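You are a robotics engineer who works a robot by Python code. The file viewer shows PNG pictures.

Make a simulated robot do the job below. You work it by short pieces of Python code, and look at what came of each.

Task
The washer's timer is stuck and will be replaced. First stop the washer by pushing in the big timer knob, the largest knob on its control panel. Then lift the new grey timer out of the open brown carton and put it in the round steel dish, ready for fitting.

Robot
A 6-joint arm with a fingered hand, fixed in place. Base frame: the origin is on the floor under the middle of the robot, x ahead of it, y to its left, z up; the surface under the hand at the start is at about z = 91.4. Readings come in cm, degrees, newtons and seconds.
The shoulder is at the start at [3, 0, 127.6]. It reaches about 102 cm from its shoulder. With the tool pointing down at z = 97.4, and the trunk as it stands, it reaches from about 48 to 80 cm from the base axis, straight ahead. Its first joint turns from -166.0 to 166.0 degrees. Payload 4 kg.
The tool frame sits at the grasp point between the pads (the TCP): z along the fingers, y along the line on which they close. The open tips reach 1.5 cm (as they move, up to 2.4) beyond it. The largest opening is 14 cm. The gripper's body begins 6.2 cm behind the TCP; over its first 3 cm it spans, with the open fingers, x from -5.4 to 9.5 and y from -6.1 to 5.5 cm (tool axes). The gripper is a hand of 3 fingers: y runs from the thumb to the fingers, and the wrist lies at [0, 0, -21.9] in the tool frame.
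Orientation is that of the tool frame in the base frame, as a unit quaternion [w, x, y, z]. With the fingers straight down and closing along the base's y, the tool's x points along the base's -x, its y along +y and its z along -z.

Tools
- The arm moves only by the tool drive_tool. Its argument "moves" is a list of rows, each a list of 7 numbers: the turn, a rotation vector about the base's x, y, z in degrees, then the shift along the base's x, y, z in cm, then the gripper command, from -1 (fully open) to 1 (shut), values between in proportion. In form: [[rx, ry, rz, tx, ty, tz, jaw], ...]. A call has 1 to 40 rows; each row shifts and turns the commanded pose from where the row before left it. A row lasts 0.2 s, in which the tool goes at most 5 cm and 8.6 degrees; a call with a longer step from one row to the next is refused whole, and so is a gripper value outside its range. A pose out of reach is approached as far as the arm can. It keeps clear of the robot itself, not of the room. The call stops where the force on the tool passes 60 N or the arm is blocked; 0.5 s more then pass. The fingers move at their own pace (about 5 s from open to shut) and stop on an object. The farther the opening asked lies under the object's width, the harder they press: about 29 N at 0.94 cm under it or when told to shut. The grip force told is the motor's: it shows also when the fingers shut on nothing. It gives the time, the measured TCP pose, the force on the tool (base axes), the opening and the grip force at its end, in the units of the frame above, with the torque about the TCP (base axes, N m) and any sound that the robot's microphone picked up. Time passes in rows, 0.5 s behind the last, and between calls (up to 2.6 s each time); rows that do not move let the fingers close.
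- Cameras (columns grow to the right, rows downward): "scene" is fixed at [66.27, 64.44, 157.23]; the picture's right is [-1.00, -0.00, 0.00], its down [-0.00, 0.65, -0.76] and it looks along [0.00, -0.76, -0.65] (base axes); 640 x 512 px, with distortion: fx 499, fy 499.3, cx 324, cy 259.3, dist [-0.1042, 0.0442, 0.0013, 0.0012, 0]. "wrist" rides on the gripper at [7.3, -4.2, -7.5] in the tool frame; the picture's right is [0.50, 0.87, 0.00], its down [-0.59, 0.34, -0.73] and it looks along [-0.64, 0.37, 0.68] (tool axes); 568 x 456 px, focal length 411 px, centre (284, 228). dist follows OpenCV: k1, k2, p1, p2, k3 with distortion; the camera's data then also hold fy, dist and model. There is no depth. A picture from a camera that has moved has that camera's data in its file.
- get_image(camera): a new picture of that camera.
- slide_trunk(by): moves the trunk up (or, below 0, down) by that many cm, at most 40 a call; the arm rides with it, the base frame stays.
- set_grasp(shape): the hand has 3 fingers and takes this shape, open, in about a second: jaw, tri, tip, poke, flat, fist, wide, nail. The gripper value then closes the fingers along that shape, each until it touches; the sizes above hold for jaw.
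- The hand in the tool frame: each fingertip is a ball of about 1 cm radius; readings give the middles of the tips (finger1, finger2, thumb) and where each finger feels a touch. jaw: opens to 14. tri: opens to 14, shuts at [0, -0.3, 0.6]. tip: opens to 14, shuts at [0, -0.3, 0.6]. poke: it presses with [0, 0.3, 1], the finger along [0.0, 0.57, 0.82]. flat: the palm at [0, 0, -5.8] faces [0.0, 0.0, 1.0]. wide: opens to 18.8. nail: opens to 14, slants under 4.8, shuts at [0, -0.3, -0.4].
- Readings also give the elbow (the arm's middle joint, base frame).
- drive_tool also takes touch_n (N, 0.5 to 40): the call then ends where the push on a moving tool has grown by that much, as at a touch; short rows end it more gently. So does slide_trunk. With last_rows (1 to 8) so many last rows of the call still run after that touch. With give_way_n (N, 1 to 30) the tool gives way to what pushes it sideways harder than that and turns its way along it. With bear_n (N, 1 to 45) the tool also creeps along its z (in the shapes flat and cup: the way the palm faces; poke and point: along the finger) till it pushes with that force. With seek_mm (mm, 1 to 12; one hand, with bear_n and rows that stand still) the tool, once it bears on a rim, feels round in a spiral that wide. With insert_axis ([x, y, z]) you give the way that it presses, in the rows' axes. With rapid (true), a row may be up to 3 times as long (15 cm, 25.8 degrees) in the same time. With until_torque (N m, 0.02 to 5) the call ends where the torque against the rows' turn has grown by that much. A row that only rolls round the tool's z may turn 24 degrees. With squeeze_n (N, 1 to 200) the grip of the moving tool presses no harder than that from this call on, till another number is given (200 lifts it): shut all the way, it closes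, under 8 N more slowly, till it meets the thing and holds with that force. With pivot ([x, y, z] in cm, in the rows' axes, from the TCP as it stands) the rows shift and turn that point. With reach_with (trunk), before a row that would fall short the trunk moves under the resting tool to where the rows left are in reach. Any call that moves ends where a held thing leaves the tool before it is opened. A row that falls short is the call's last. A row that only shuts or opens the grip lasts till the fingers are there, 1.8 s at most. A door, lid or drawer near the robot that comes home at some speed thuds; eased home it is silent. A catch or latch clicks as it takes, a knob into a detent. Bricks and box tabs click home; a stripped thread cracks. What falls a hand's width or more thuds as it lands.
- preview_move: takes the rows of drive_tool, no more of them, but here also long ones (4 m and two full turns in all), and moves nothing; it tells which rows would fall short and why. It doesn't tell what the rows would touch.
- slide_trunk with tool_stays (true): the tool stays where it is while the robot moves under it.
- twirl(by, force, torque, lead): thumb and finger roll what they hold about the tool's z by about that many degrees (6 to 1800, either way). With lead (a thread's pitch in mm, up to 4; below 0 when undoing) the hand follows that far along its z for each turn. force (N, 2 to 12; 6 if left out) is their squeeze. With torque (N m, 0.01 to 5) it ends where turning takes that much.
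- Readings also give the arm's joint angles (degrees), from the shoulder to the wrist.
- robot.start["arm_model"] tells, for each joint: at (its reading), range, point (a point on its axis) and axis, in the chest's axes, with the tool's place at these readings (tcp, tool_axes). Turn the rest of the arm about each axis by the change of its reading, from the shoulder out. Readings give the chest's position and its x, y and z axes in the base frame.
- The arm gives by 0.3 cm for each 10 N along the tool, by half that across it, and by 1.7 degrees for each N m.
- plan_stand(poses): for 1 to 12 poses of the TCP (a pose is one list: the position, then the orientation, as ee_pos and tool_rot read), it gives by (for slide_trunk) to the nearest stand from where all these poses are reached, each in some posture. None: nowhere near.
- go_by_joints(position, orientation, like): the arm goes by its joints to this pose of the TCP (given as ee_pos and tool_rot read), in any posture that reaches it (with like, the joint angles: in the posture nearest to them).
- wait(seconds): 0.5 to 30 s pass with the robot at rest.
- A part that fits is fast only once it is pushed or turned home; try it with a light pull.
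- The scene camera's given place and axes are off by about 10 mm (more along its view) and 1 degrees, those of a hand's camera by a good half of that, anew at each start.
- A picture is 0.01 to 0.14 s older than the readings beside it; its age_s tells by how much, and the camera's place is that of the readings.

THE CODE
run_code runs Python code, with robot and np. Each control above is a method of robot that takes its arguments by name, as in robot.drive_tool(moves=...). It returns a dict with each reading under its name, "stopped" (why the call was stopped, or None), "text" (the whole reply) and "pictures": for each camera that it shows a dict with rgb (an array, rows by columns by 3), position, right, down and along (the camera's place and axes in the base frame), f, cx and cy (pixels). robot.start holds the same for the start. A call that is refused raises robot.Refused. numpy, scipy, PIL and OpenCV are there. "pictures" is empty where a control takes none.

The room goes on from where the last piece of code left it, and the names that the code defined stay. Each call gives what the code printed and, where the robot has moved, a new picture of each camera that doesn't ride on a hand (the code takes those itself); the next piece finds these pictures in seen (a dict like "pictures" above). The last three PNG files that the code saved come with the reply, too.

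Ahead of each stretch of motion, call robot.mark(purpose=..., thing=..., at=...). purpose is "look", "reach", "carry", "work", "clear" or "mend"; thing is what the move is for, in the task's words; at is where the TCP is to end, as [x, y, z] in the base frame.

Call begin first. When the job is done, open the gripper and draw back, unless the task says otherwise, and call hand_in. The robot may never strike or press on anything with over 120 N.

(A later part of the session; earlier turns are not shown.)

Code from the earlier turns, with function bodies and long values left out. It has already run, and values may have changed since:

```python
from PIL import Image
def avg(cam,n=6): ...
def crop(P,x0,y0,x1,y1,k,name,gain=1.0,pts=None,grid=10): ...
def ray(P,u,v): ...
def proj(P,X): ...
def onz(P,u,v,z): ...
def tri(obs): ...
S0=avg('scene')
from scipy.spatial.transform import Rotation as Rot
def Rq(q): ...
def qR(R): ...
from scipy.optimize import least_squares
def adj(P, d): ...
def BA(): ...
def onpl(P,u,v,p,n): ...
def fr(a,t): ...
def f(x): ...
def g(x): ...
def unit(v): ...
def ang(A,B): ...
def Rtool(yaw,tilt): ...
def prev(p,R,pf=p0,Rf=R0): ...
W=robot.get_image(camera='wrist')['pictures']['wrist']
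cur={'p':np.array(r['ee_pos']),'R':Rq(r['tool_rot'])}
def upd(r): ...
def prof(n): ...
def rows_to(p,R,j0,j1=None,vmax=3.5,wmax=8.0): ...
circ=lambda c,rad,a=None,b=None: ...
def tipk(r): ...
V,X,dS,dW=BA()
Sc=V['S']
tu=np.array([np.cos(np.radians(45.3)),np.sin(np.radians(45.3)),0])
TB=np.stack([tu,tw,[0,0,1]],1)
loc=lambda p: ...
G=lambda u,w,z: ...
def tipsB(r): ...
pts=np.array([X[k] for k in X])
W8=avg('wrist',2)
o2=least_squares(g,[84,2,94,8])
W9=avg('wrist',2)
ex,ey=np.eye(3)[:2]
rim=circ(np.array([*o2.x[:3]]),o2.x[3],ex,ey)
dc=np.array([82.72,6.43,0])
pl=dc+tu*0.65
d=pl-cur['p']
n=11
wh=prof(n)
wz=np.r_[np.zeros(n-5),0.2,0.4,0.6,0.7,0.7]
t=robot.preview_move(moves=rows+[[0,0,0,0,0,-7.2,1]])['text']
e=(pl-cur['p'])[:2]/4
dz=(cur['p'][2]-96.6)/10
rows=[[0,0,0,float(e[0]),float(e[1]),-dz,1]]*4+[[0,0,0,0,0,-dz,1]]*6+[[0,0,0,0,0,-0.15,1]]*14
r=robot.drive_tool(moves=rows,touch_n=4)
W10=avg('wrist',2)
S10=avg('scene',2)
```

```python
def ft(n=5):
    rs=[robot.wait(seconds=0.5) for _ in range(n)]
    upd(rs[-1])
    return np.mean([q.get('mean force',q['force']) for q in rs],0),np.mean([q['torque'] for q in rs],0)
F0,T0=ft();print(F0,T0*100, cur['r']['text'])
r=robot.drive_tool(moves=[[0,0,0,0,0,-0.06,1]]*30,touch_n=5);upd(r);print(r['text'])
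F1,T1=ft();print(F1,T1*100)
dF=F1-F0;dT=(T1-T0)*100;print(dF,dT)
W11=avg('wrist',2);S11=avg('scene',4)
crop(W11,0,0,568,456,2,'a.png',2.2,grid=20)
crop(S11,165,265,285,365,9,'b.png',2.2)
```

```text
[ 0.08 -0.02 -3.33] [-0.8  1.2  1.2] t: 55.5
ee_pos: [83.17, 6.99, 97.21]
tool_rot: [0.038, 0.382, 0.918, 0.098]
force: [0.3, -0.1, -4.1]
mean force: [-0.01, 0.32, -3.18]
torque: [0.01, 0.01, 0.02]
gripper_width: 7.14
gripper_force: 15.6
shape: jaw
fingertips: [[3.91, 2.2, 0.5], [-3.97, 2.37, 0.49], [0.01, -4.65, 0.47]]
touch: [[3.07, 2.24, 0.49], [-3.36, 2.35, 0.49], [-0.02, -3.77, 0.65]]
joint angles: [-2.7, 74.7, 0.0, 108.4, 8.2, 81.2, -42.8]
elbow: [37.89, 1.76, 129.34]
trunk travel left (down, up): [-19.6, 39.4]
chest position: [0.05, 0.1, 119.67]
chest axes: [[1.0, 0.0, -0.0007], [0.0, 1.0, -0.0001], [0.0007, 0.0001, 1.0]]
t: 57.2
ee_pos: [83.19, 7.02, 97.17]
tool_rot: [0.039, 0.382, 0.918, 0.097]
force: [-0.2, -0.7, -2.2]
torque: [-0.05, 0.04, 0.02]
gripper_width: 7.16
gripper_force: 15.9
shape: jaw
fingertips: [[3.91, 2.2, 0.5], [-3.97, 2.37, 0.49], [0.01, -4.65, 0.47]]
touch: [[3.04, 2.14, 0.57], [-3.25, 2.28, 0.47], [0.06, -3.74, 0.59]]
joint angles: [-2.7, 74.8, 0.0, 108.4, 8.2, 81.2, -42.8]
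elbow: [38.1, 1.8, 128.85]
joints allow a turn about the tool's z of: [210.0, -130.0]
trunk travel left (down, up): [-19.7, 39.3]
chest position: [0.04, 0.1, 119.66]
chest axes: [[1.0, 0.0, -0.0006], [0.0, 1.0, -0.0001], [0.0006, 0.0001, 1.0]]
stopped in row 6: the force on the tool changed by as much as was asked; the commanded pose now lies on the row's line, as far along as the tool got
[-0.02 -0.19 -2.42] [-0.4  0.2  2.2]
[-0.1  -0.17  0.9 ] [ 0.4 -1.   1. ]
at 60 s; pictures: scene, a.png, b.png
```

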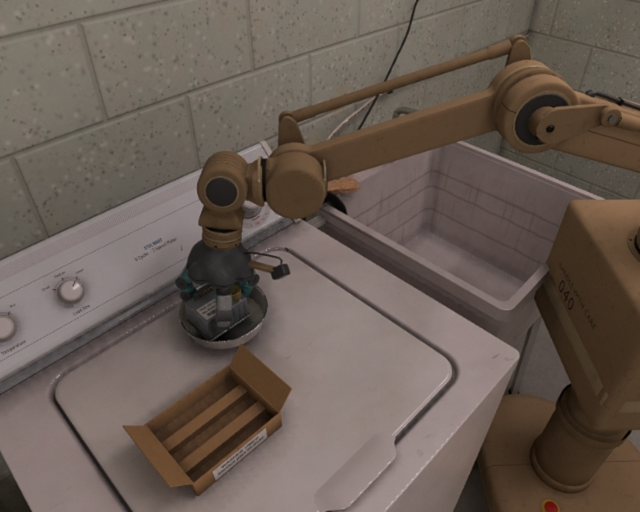

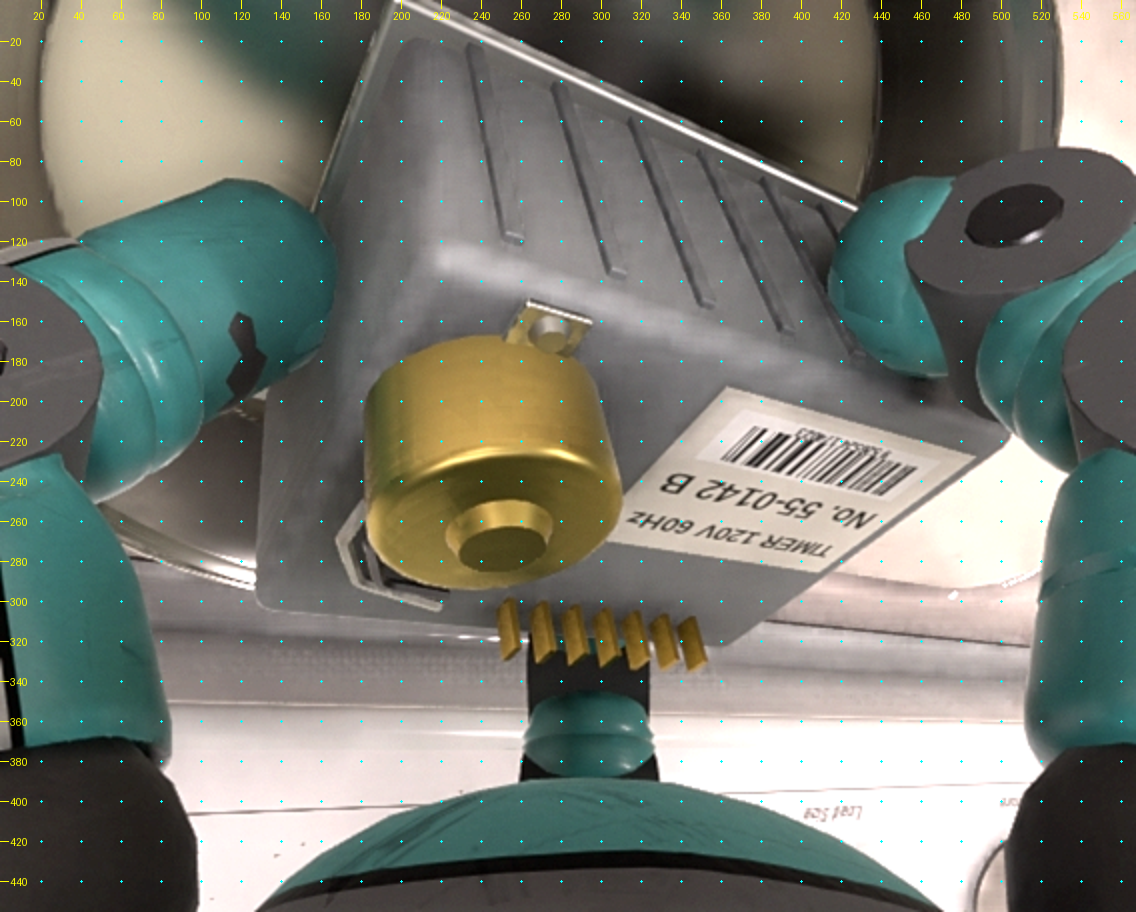

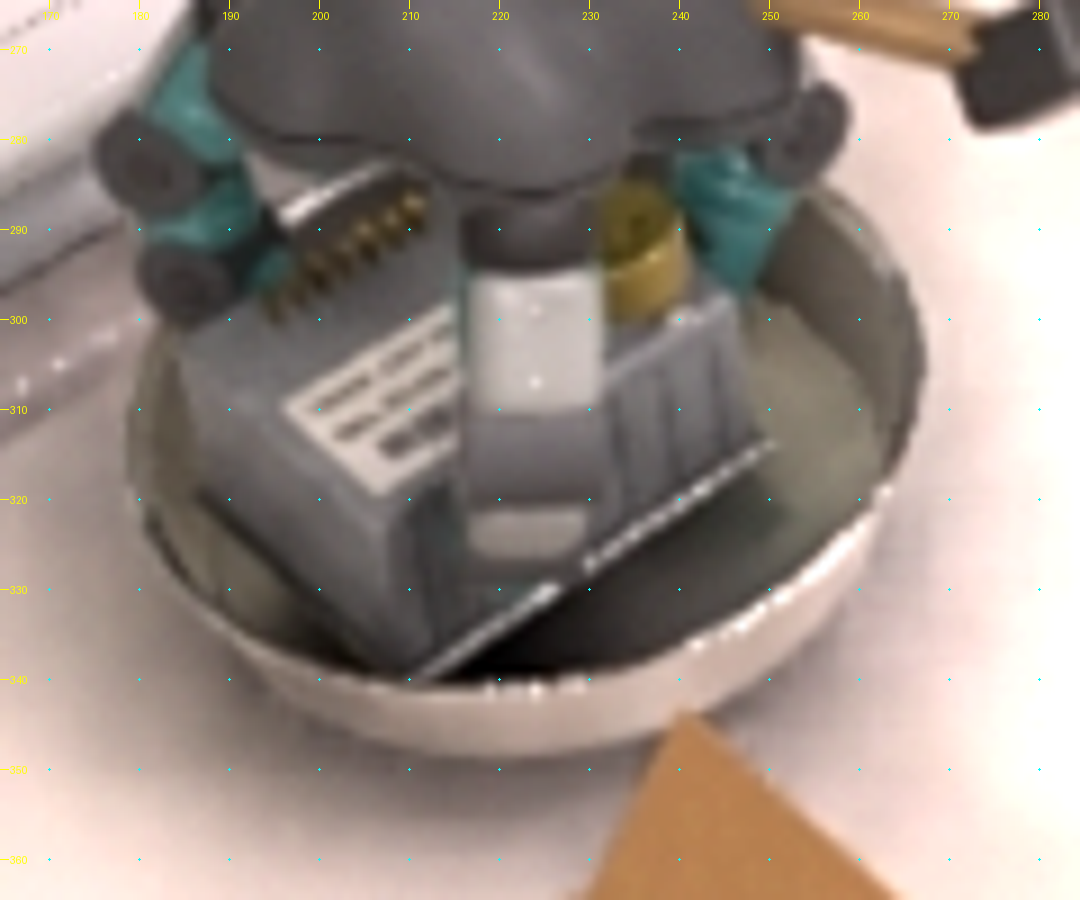

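```python
r=robot.drive_tool(moves=[[0,0,0,0,0,-0.075,1]]*2);upd(r);print(r['text'])
F2,T2=ft(3);F2=(F2*3+np.array(r['force']))/4;T2=(T2*3+np.array(r['torque']))/4
Tb=np.mean([T0]*5+[[-0.02,0.03,-0.04],[-0.01,0.01,0.01],[0.01,0,-0.03]],0)
dF=F2-F0;dT=(T2-Tb)*100;print(F2,T2*100,dF,dT)
rz=-4.7
cx_=(rz*dF[0]-dT[1])/dF[2];cy_=(dT[0]+rz*dF[1])/dF[2]
print('contact u,w from TCP',np.array([cx_,cy_,0])@TB,'COM',np.array([Tb[1]*100/3.3,-Tb[0]*100/3.3,0])@TB)
W11c=adj(W11,dW)
fl=[(W11c,p) for p in [(19,45),(22,80),(30,116),(23,0),(438,40),(436,0),(433,85)]]+[(Sc,p) for p in [(188,324),(192,311),(205,300),(226,293.5),(250,297.5),(262,315)]]+[(V['W0'],p) for p in [(45,215),(50,232),(70,252),(100,264.5),(120,266.5),(145,261),(156,250)]]
o3=least_squares(lambda x:[np.hypot(*(onz(P,*p,x[2])[:2]-x[:2]))-x[3] for P,p in fl],[82.7,6.4,92.4,6.5]);print(o3.x,np.round(o3.fun,2))
```

```text
t: 60.6
ee_pos: [83.14, 7.03, 97.16]
tool_rot: [0.039, 0.382, 0.918, 0.098]
force: [0.4, -0.8, 1.8]
torque: [-0.01, -0.04, 0.0]
gripper_width: 7.15
gripper_force: 16.4
shape: jaw
fingertips: [[3.91, 2.2, 0.5], [-3.97, 2.37, 0.49], [0.01, -4.65, 0.47]]
touch: [[3.09, 2.21, 0.46], [-3.3, 2.24, 0.54], [0.01, -3.79, 0.68]]
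joint angles: [-2.7, 74.7, 0.0, 108.6, 8.2, 81.1, -42.8]
elbow: [38.55, 1.81, 129.31]
joints allow a turn about the tool's z of: [210.0, -130.0]
trunk travel left (down, up): [-19.7, 39.3]
chest position: [0.02, 0.1, 119.67]
chest axes: [[1.0, 0.0, -0.0004], [0.0, 1.0, -0.0001], [0.0004, 0.0001, 1.0]]
[ 0.8  -0.27  1.15] [-1.5  -3.   -0.25] [ 0.72 -0.25  4.48] [-0.75 -4.25 -0.25]
contact u,w from TCP [ 0.2  -0.07  0.  ] COM [ 0.43 -0.11  0.  ]
[82.72  6.25 92.58  6.34] [ 0.08  0.09  0.18  0.12 -0.19 -0.12 -0.14  0.03  0.04 -0.16 -0.21 -0.04
 -0.01 -0.02 -0.18 -0.02  0.18  0.17  0.13  0.06]
at 62 s; pictures: scene
```

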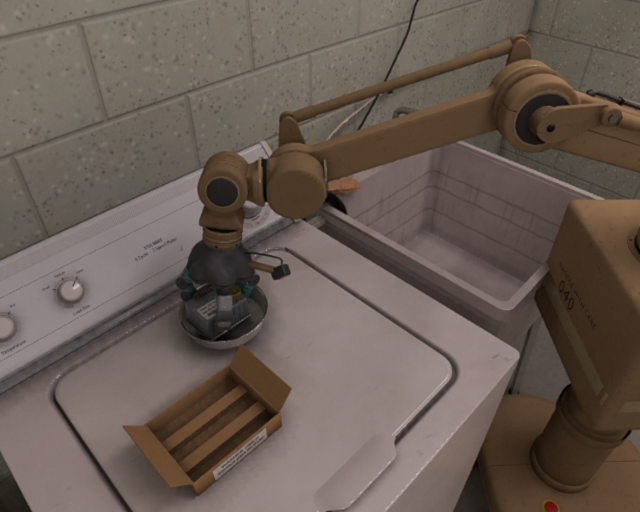

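```python
robot.mark(purpose='clear',thing='new grey timer',at=[float(v) for v in cur['p']])
J=lambda w:float(1-2*w/14)
r=robot.drive_tool(moves=[[0,0,0,0,0,0,J(w)] for w in (7.0,7.4,7.8,8.2,8.6,9.0,9.5,10.0)]);upd(r);print(r['text'])
W12=avg('wrist',2);S12=avg('scene',3)
crop(W12,0,0,568,456,2,'a.png',1.8,grid=20)
crop(S12,160,255,290,365,8,'b.png',1.8)
```

```text
t: 65.9
ee_pos: [83.13, 7.12, 97.05]
tool_rot: [0.039, 0.382, 0.918, 0.097]
force: [-0.4, -0.4, 0.5]
mean force: [-0.07, 0.1, -0.03]
torque: [0.02, 0.01, 0.0]
gripper_width: 9.7
gripper_force: 0.1
shape: jaw
fingertips: [[5.14, 2.97, 0.48], [-5.19, 2.95, 0.45], [-0.06, -6.01, 0.48]]
joint angles: [-2.8, 74.8, 0.0, 108.5, 8.2, 81.2, -42.8]
elbow: [37.9, 1.63, 129.16]
joints allow a turn about the tool's z of: [210.0, -130.0]
trunk travel left (down, up): [-19.6, 39.4]
chest position: [0.02, 0.1, 119.67]
chest axes: [[1.0, 0.0, -0.0004], [0.0, 1.0, -0.0001], [0.0004, 0.0001, 1.0]]
at 66 s; pictures: scene, a.png, b.png
```

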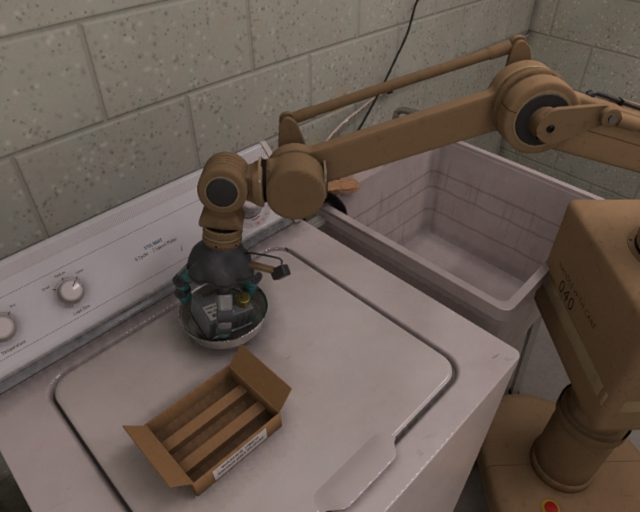

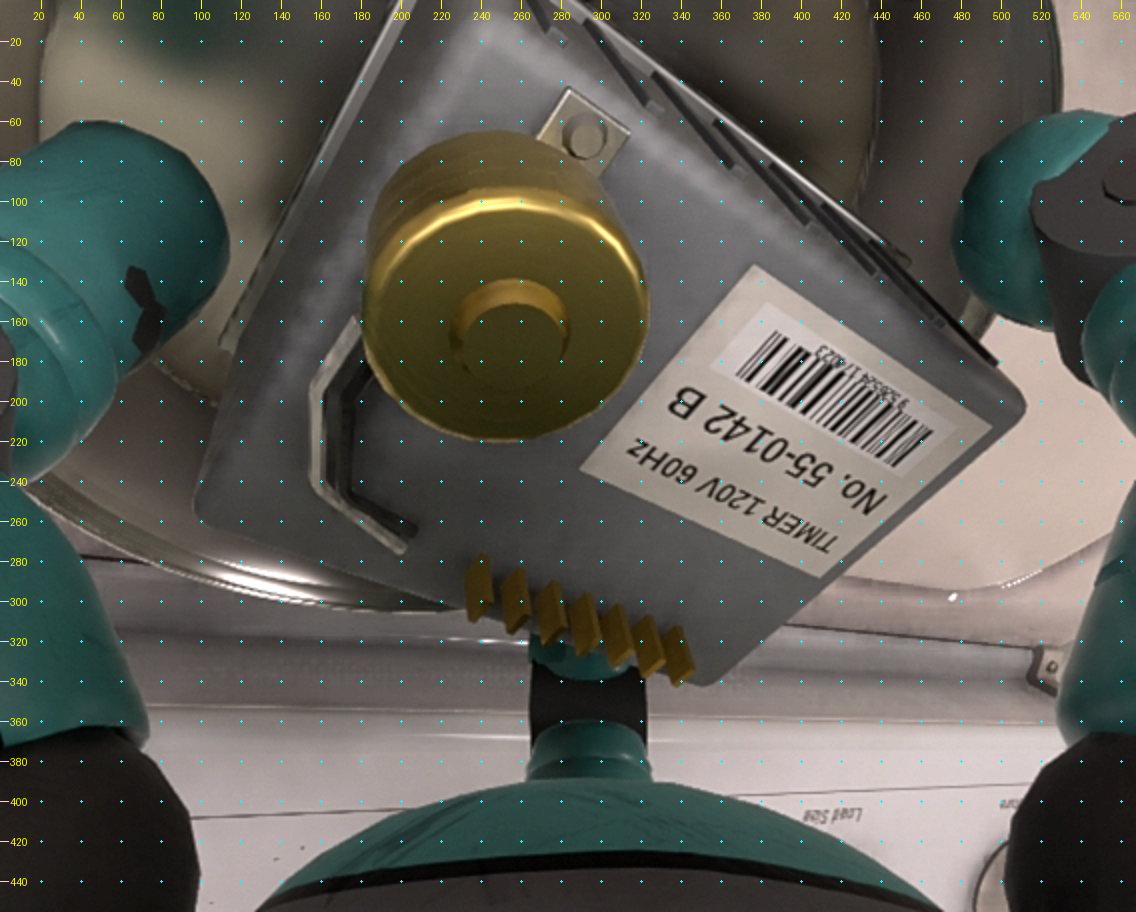

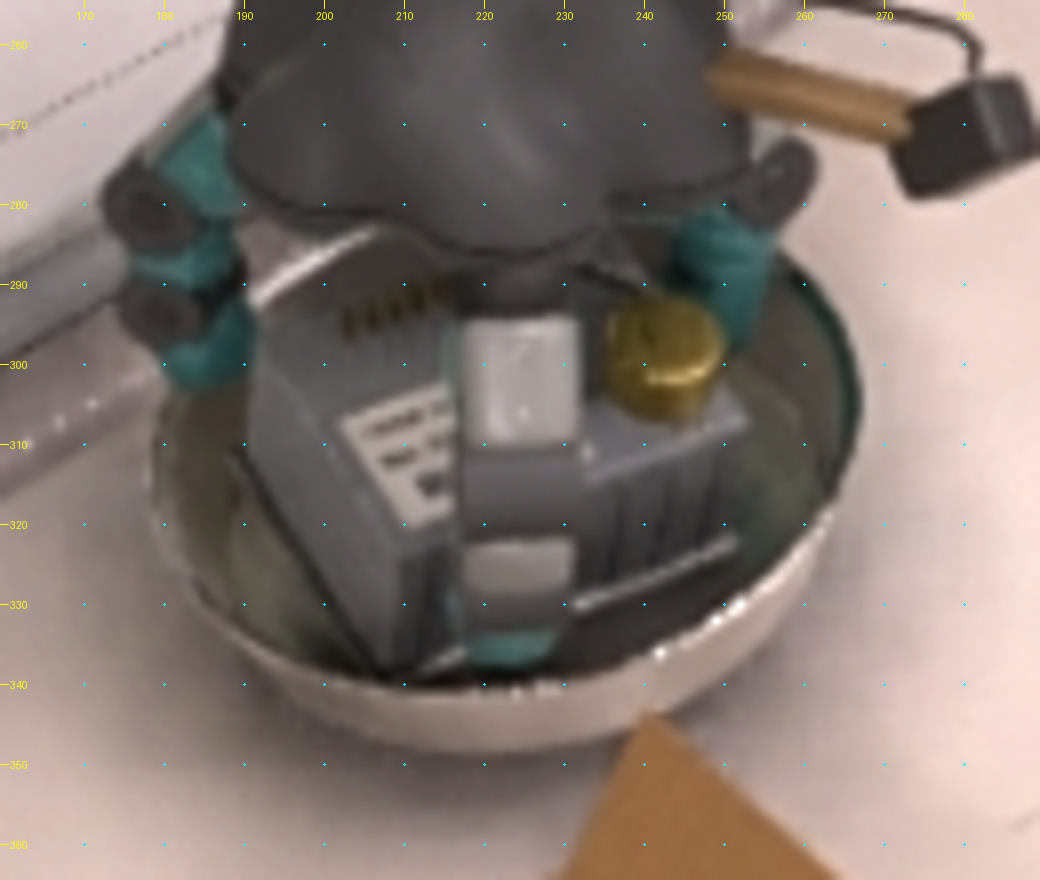

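```python
W13=avg('wrist',2);print('change',np.abs(W13['rgb'].astype(float)-W12['rgb']).mean())
Wk=adj(W12,dW)
mp=np.array([[-0.57,2.66,97.47],[3.61,2.64,97.47],[3.65,-0.37,97.46],[-0.56,-0.32,97.47],[-4.0,-3.08,97.36],[3.98,-3.1,97.38],[-4.25,-3.3,93.47]])-[0,0,93.35]
uv=np.array([(376,131.5),(495.5,212.5),(409,288),(288.5,233.5),(96,257),(354,343),(108.5,171)])
mpS=np.array([[-4.25,3.28,0.1],[-4,3.1,4.02],[4,3.1,4.02]]);uvS=np.array([(252,322),(253,307),(209,322.5)])
def pose(x): return TB@Rot.from_rotvec(x[:3]).as_matrix(),x[3:]
def f(x):
    R,t=pose(x);return np.r_[(proj(Wk,mp@R.T+t)-uv).ravel(),2*(proj(Sc,mpS@R.T+t)-uvS).ravel()]
o=least_squares(f,[0,0,0,83.4,7.2,94.1]);Rt,tt=pose(o.x);print(np.degrees(o.x[:3]),tt,np.round(o.fun,1),'tilt',np.degrees(np.arccos(Rt[2,2])))
cs=np.array([[a*4.25,b*3.28,0] for a in(-1,1) for b in(-1,1)]+[[0,0,-1.5]])@Rt.T+tt;print(cs,np.hypot(*(cs[:,:2]-[82.72,6.35]).T))
def clear(p):
    q=np.abs((p-tt)@Rt-[0,0,2.05])-[4,3.15,2.05];return np.linalg.norm(np.maximum(q,0),axis=-1)-1.05
for dv in ([0,0,1],-cur['R'][:,2]):
    print([clear(tipsB(r)+np.array(dv)*s) for s in (0,.5,1,2,3)])
```

```text
change 2.0082417016720204
[-10.89  -8.63  -8.24] [83.22  7.24 94.05] [-0.  -0.4 -0.8  0.2 -0.2  0.5  1.  -0.3 -0.6  1.1 -0.7  0.3  1.4 -0.9
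 -0.2 -0.4  0.6 -0.5  1.3  2.1] tilt 13.877518669300729
[[81.82  2.06 93.94]
 [78.01  7.27 92.78]
 [88.44  7.21 95.32]
 [84.63 12.42 94.16]
 [83.58  7.18 92.59]] [4.38 4.8  5.79 6.36 1.19]
[array([0.65, 1.01, 0.54]), array([0.56, 1.1 , 0.46]), array([0.57, 1.19, 0.38]), array([0.99, 1.37, 0.22]), array([1.71, 1.61, 0.35])]
[array([0.65, 1.01, 0.54]), array([0.55, 1.11, 0.57]), array([0.54, 1.21, 0.59]), array([0.96, 1.42, 0.63]), array([1.69, 1.67, 0.88])]
at 66 s; pictures: none, as the robot has not moved
```

```python
b=-cur['R'][:,2]
steps=[b*0.5,b*1.0,b*1.4,b*1.8]+[b*2.0+np.array([-0.6,0,0]),b*2.0+np.array([-1.3,0,0]),b*2.0+np.array([-1.8,0,0]),b*1.8+np.array([-2,0,0]),b*1.3+np.array([-1.6,0,0]),b*0.6+np.array([-0.8,0,0])]
js=[J(10)]*4+[J(11),J(12),J(13),-1,-1,-1]
rows=[[0,0,0,*map(float,s_),j] for s_,j in zip(steps,js)]
t=robot.preview_move(moves=rows)['text'];assert 'every row' in t
robot.mark(purpose='clear',thing='new grey timer',at=[float(v) for v in cur['p']+np.sum(steps,0)])
r=robot.drive_tool(moves=rows);upd(r);print(r['text'])
S13=avg('scene',4);S14=avg('scene',6)
mk=np.r_[mp[:4],mpS]@Rt.T+tt
crop(S14,160,255,290,365,8,'a.png',1.6,pts=proj(Sc,mk))
Image.fromarray(np.hstack([S0['rgb'][130:512,0:320],S14['rgb'][130:512,0:320]])).resize((1600,955),Image.LANCZOS).save('b.png')
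print(np.abs(S13['rgb'][280:345,185:260].astype(float)-S14['rgb'][280:345,185:260]).mean(),np.abs(S13['rgb'][380:445,185:260].astype(float)-S14['rgb'][380:445,185:260]).mean())
```

```text
t: 68.4
ee_pos: [72.96, 4.81, 111.2]
tool_rot: [0.039, 0.382, 0.918, 0.097]
force: [0.6, 0.1, -0.7]
torque: [-0.01, 0.02, -0.01]
gripper_width: 13.99
gripper_force: 0.1
shape: jaw
fingertips: [[6.98, 3.99, 0.61], [-7.07, 3.98, 0.54], [-0.04, -7.93, 0.6]]
joint angles: [-1.4, 44.8, 0.0, 112.7, 8.4, 81.3, -44.2]
elbow: [28.56, 0.53, 145.66]
joints allow a turn about the tool's z of: [210.0, -120.0]
trunk travel left (down, up): [-19.6, 39.4]
chest position: [0.04, 0.11, 119.67]
chest axes: [[1.0, 0.0, -0.0006], [0.0, 1.0, -0.0001], [0.0006, 0.0001, 1.0]]
0.3967863247863248 0.3804444444444444
at 68 s; pictures: scene, a.png, b.png
```

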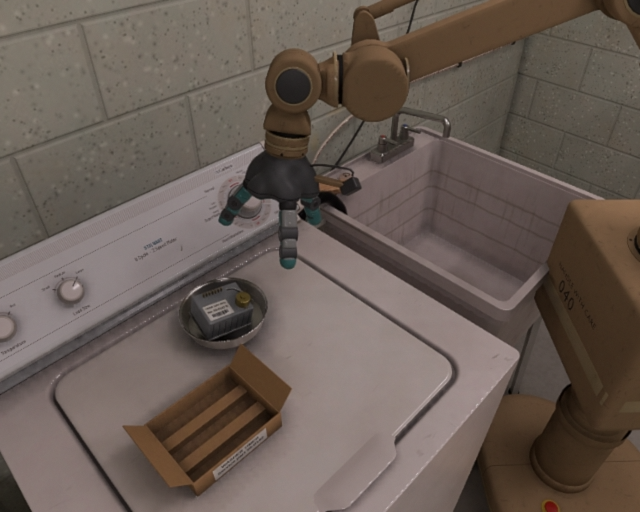

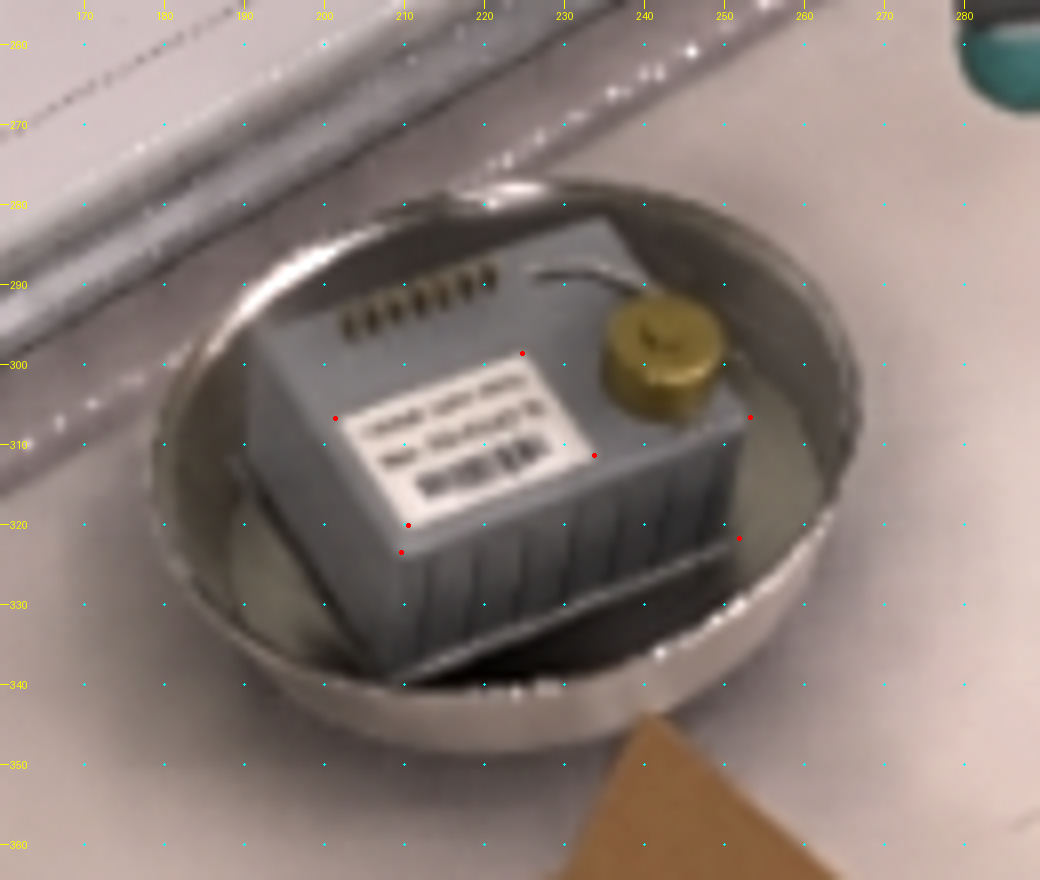

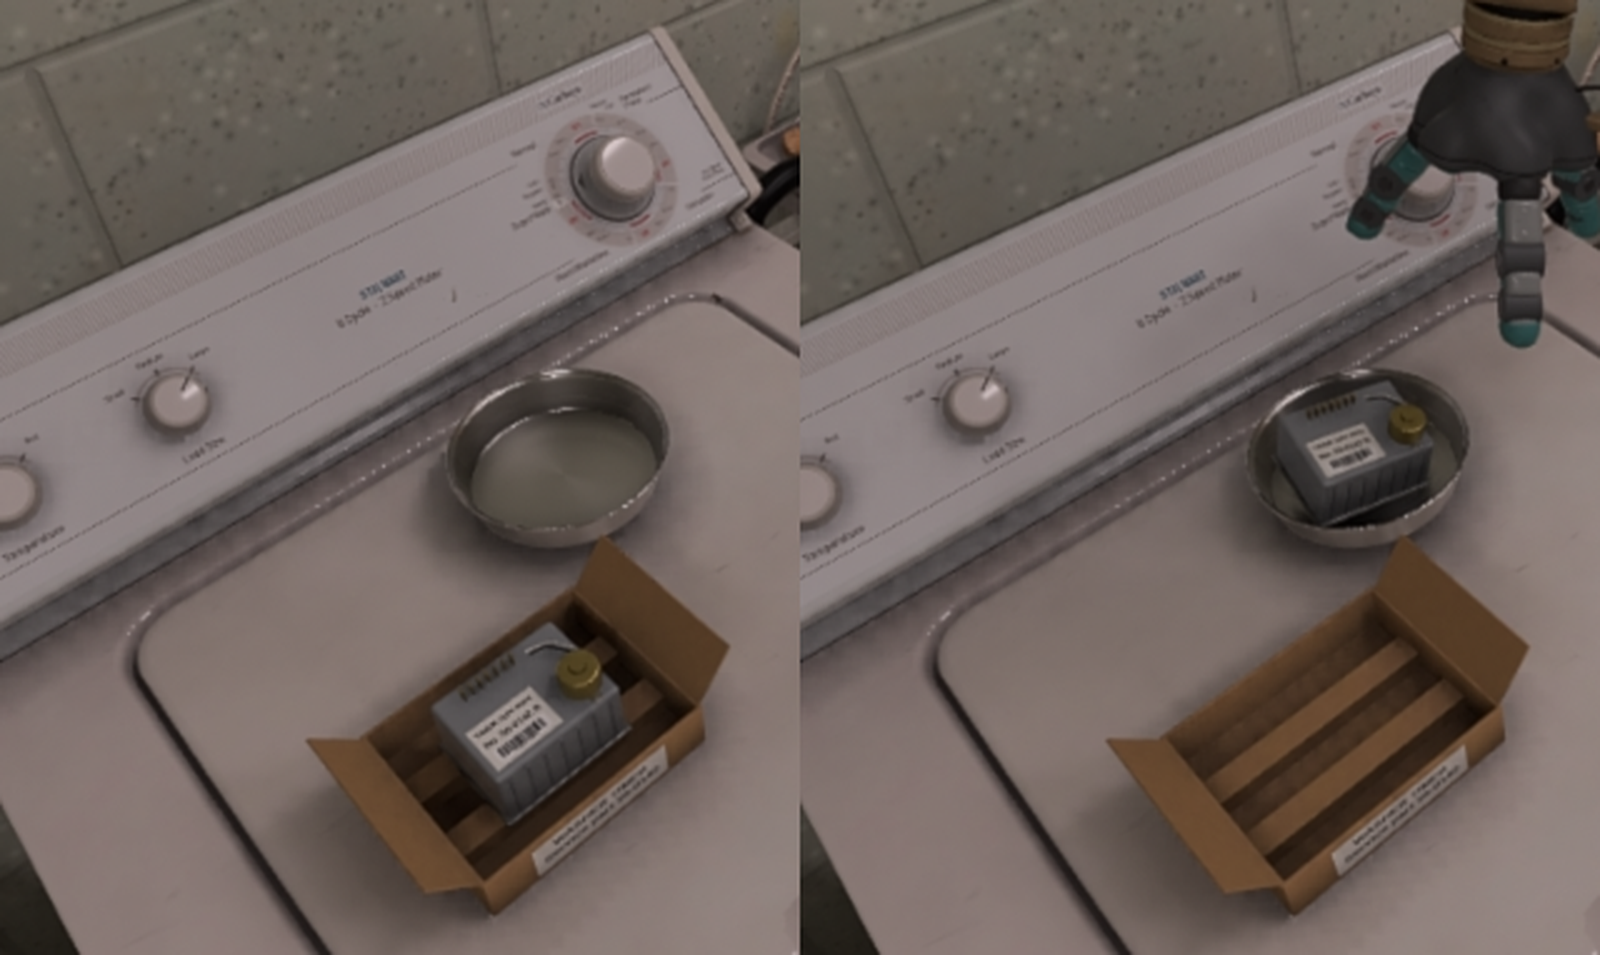

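Request:
hand_in()

```text
Handed in.
```

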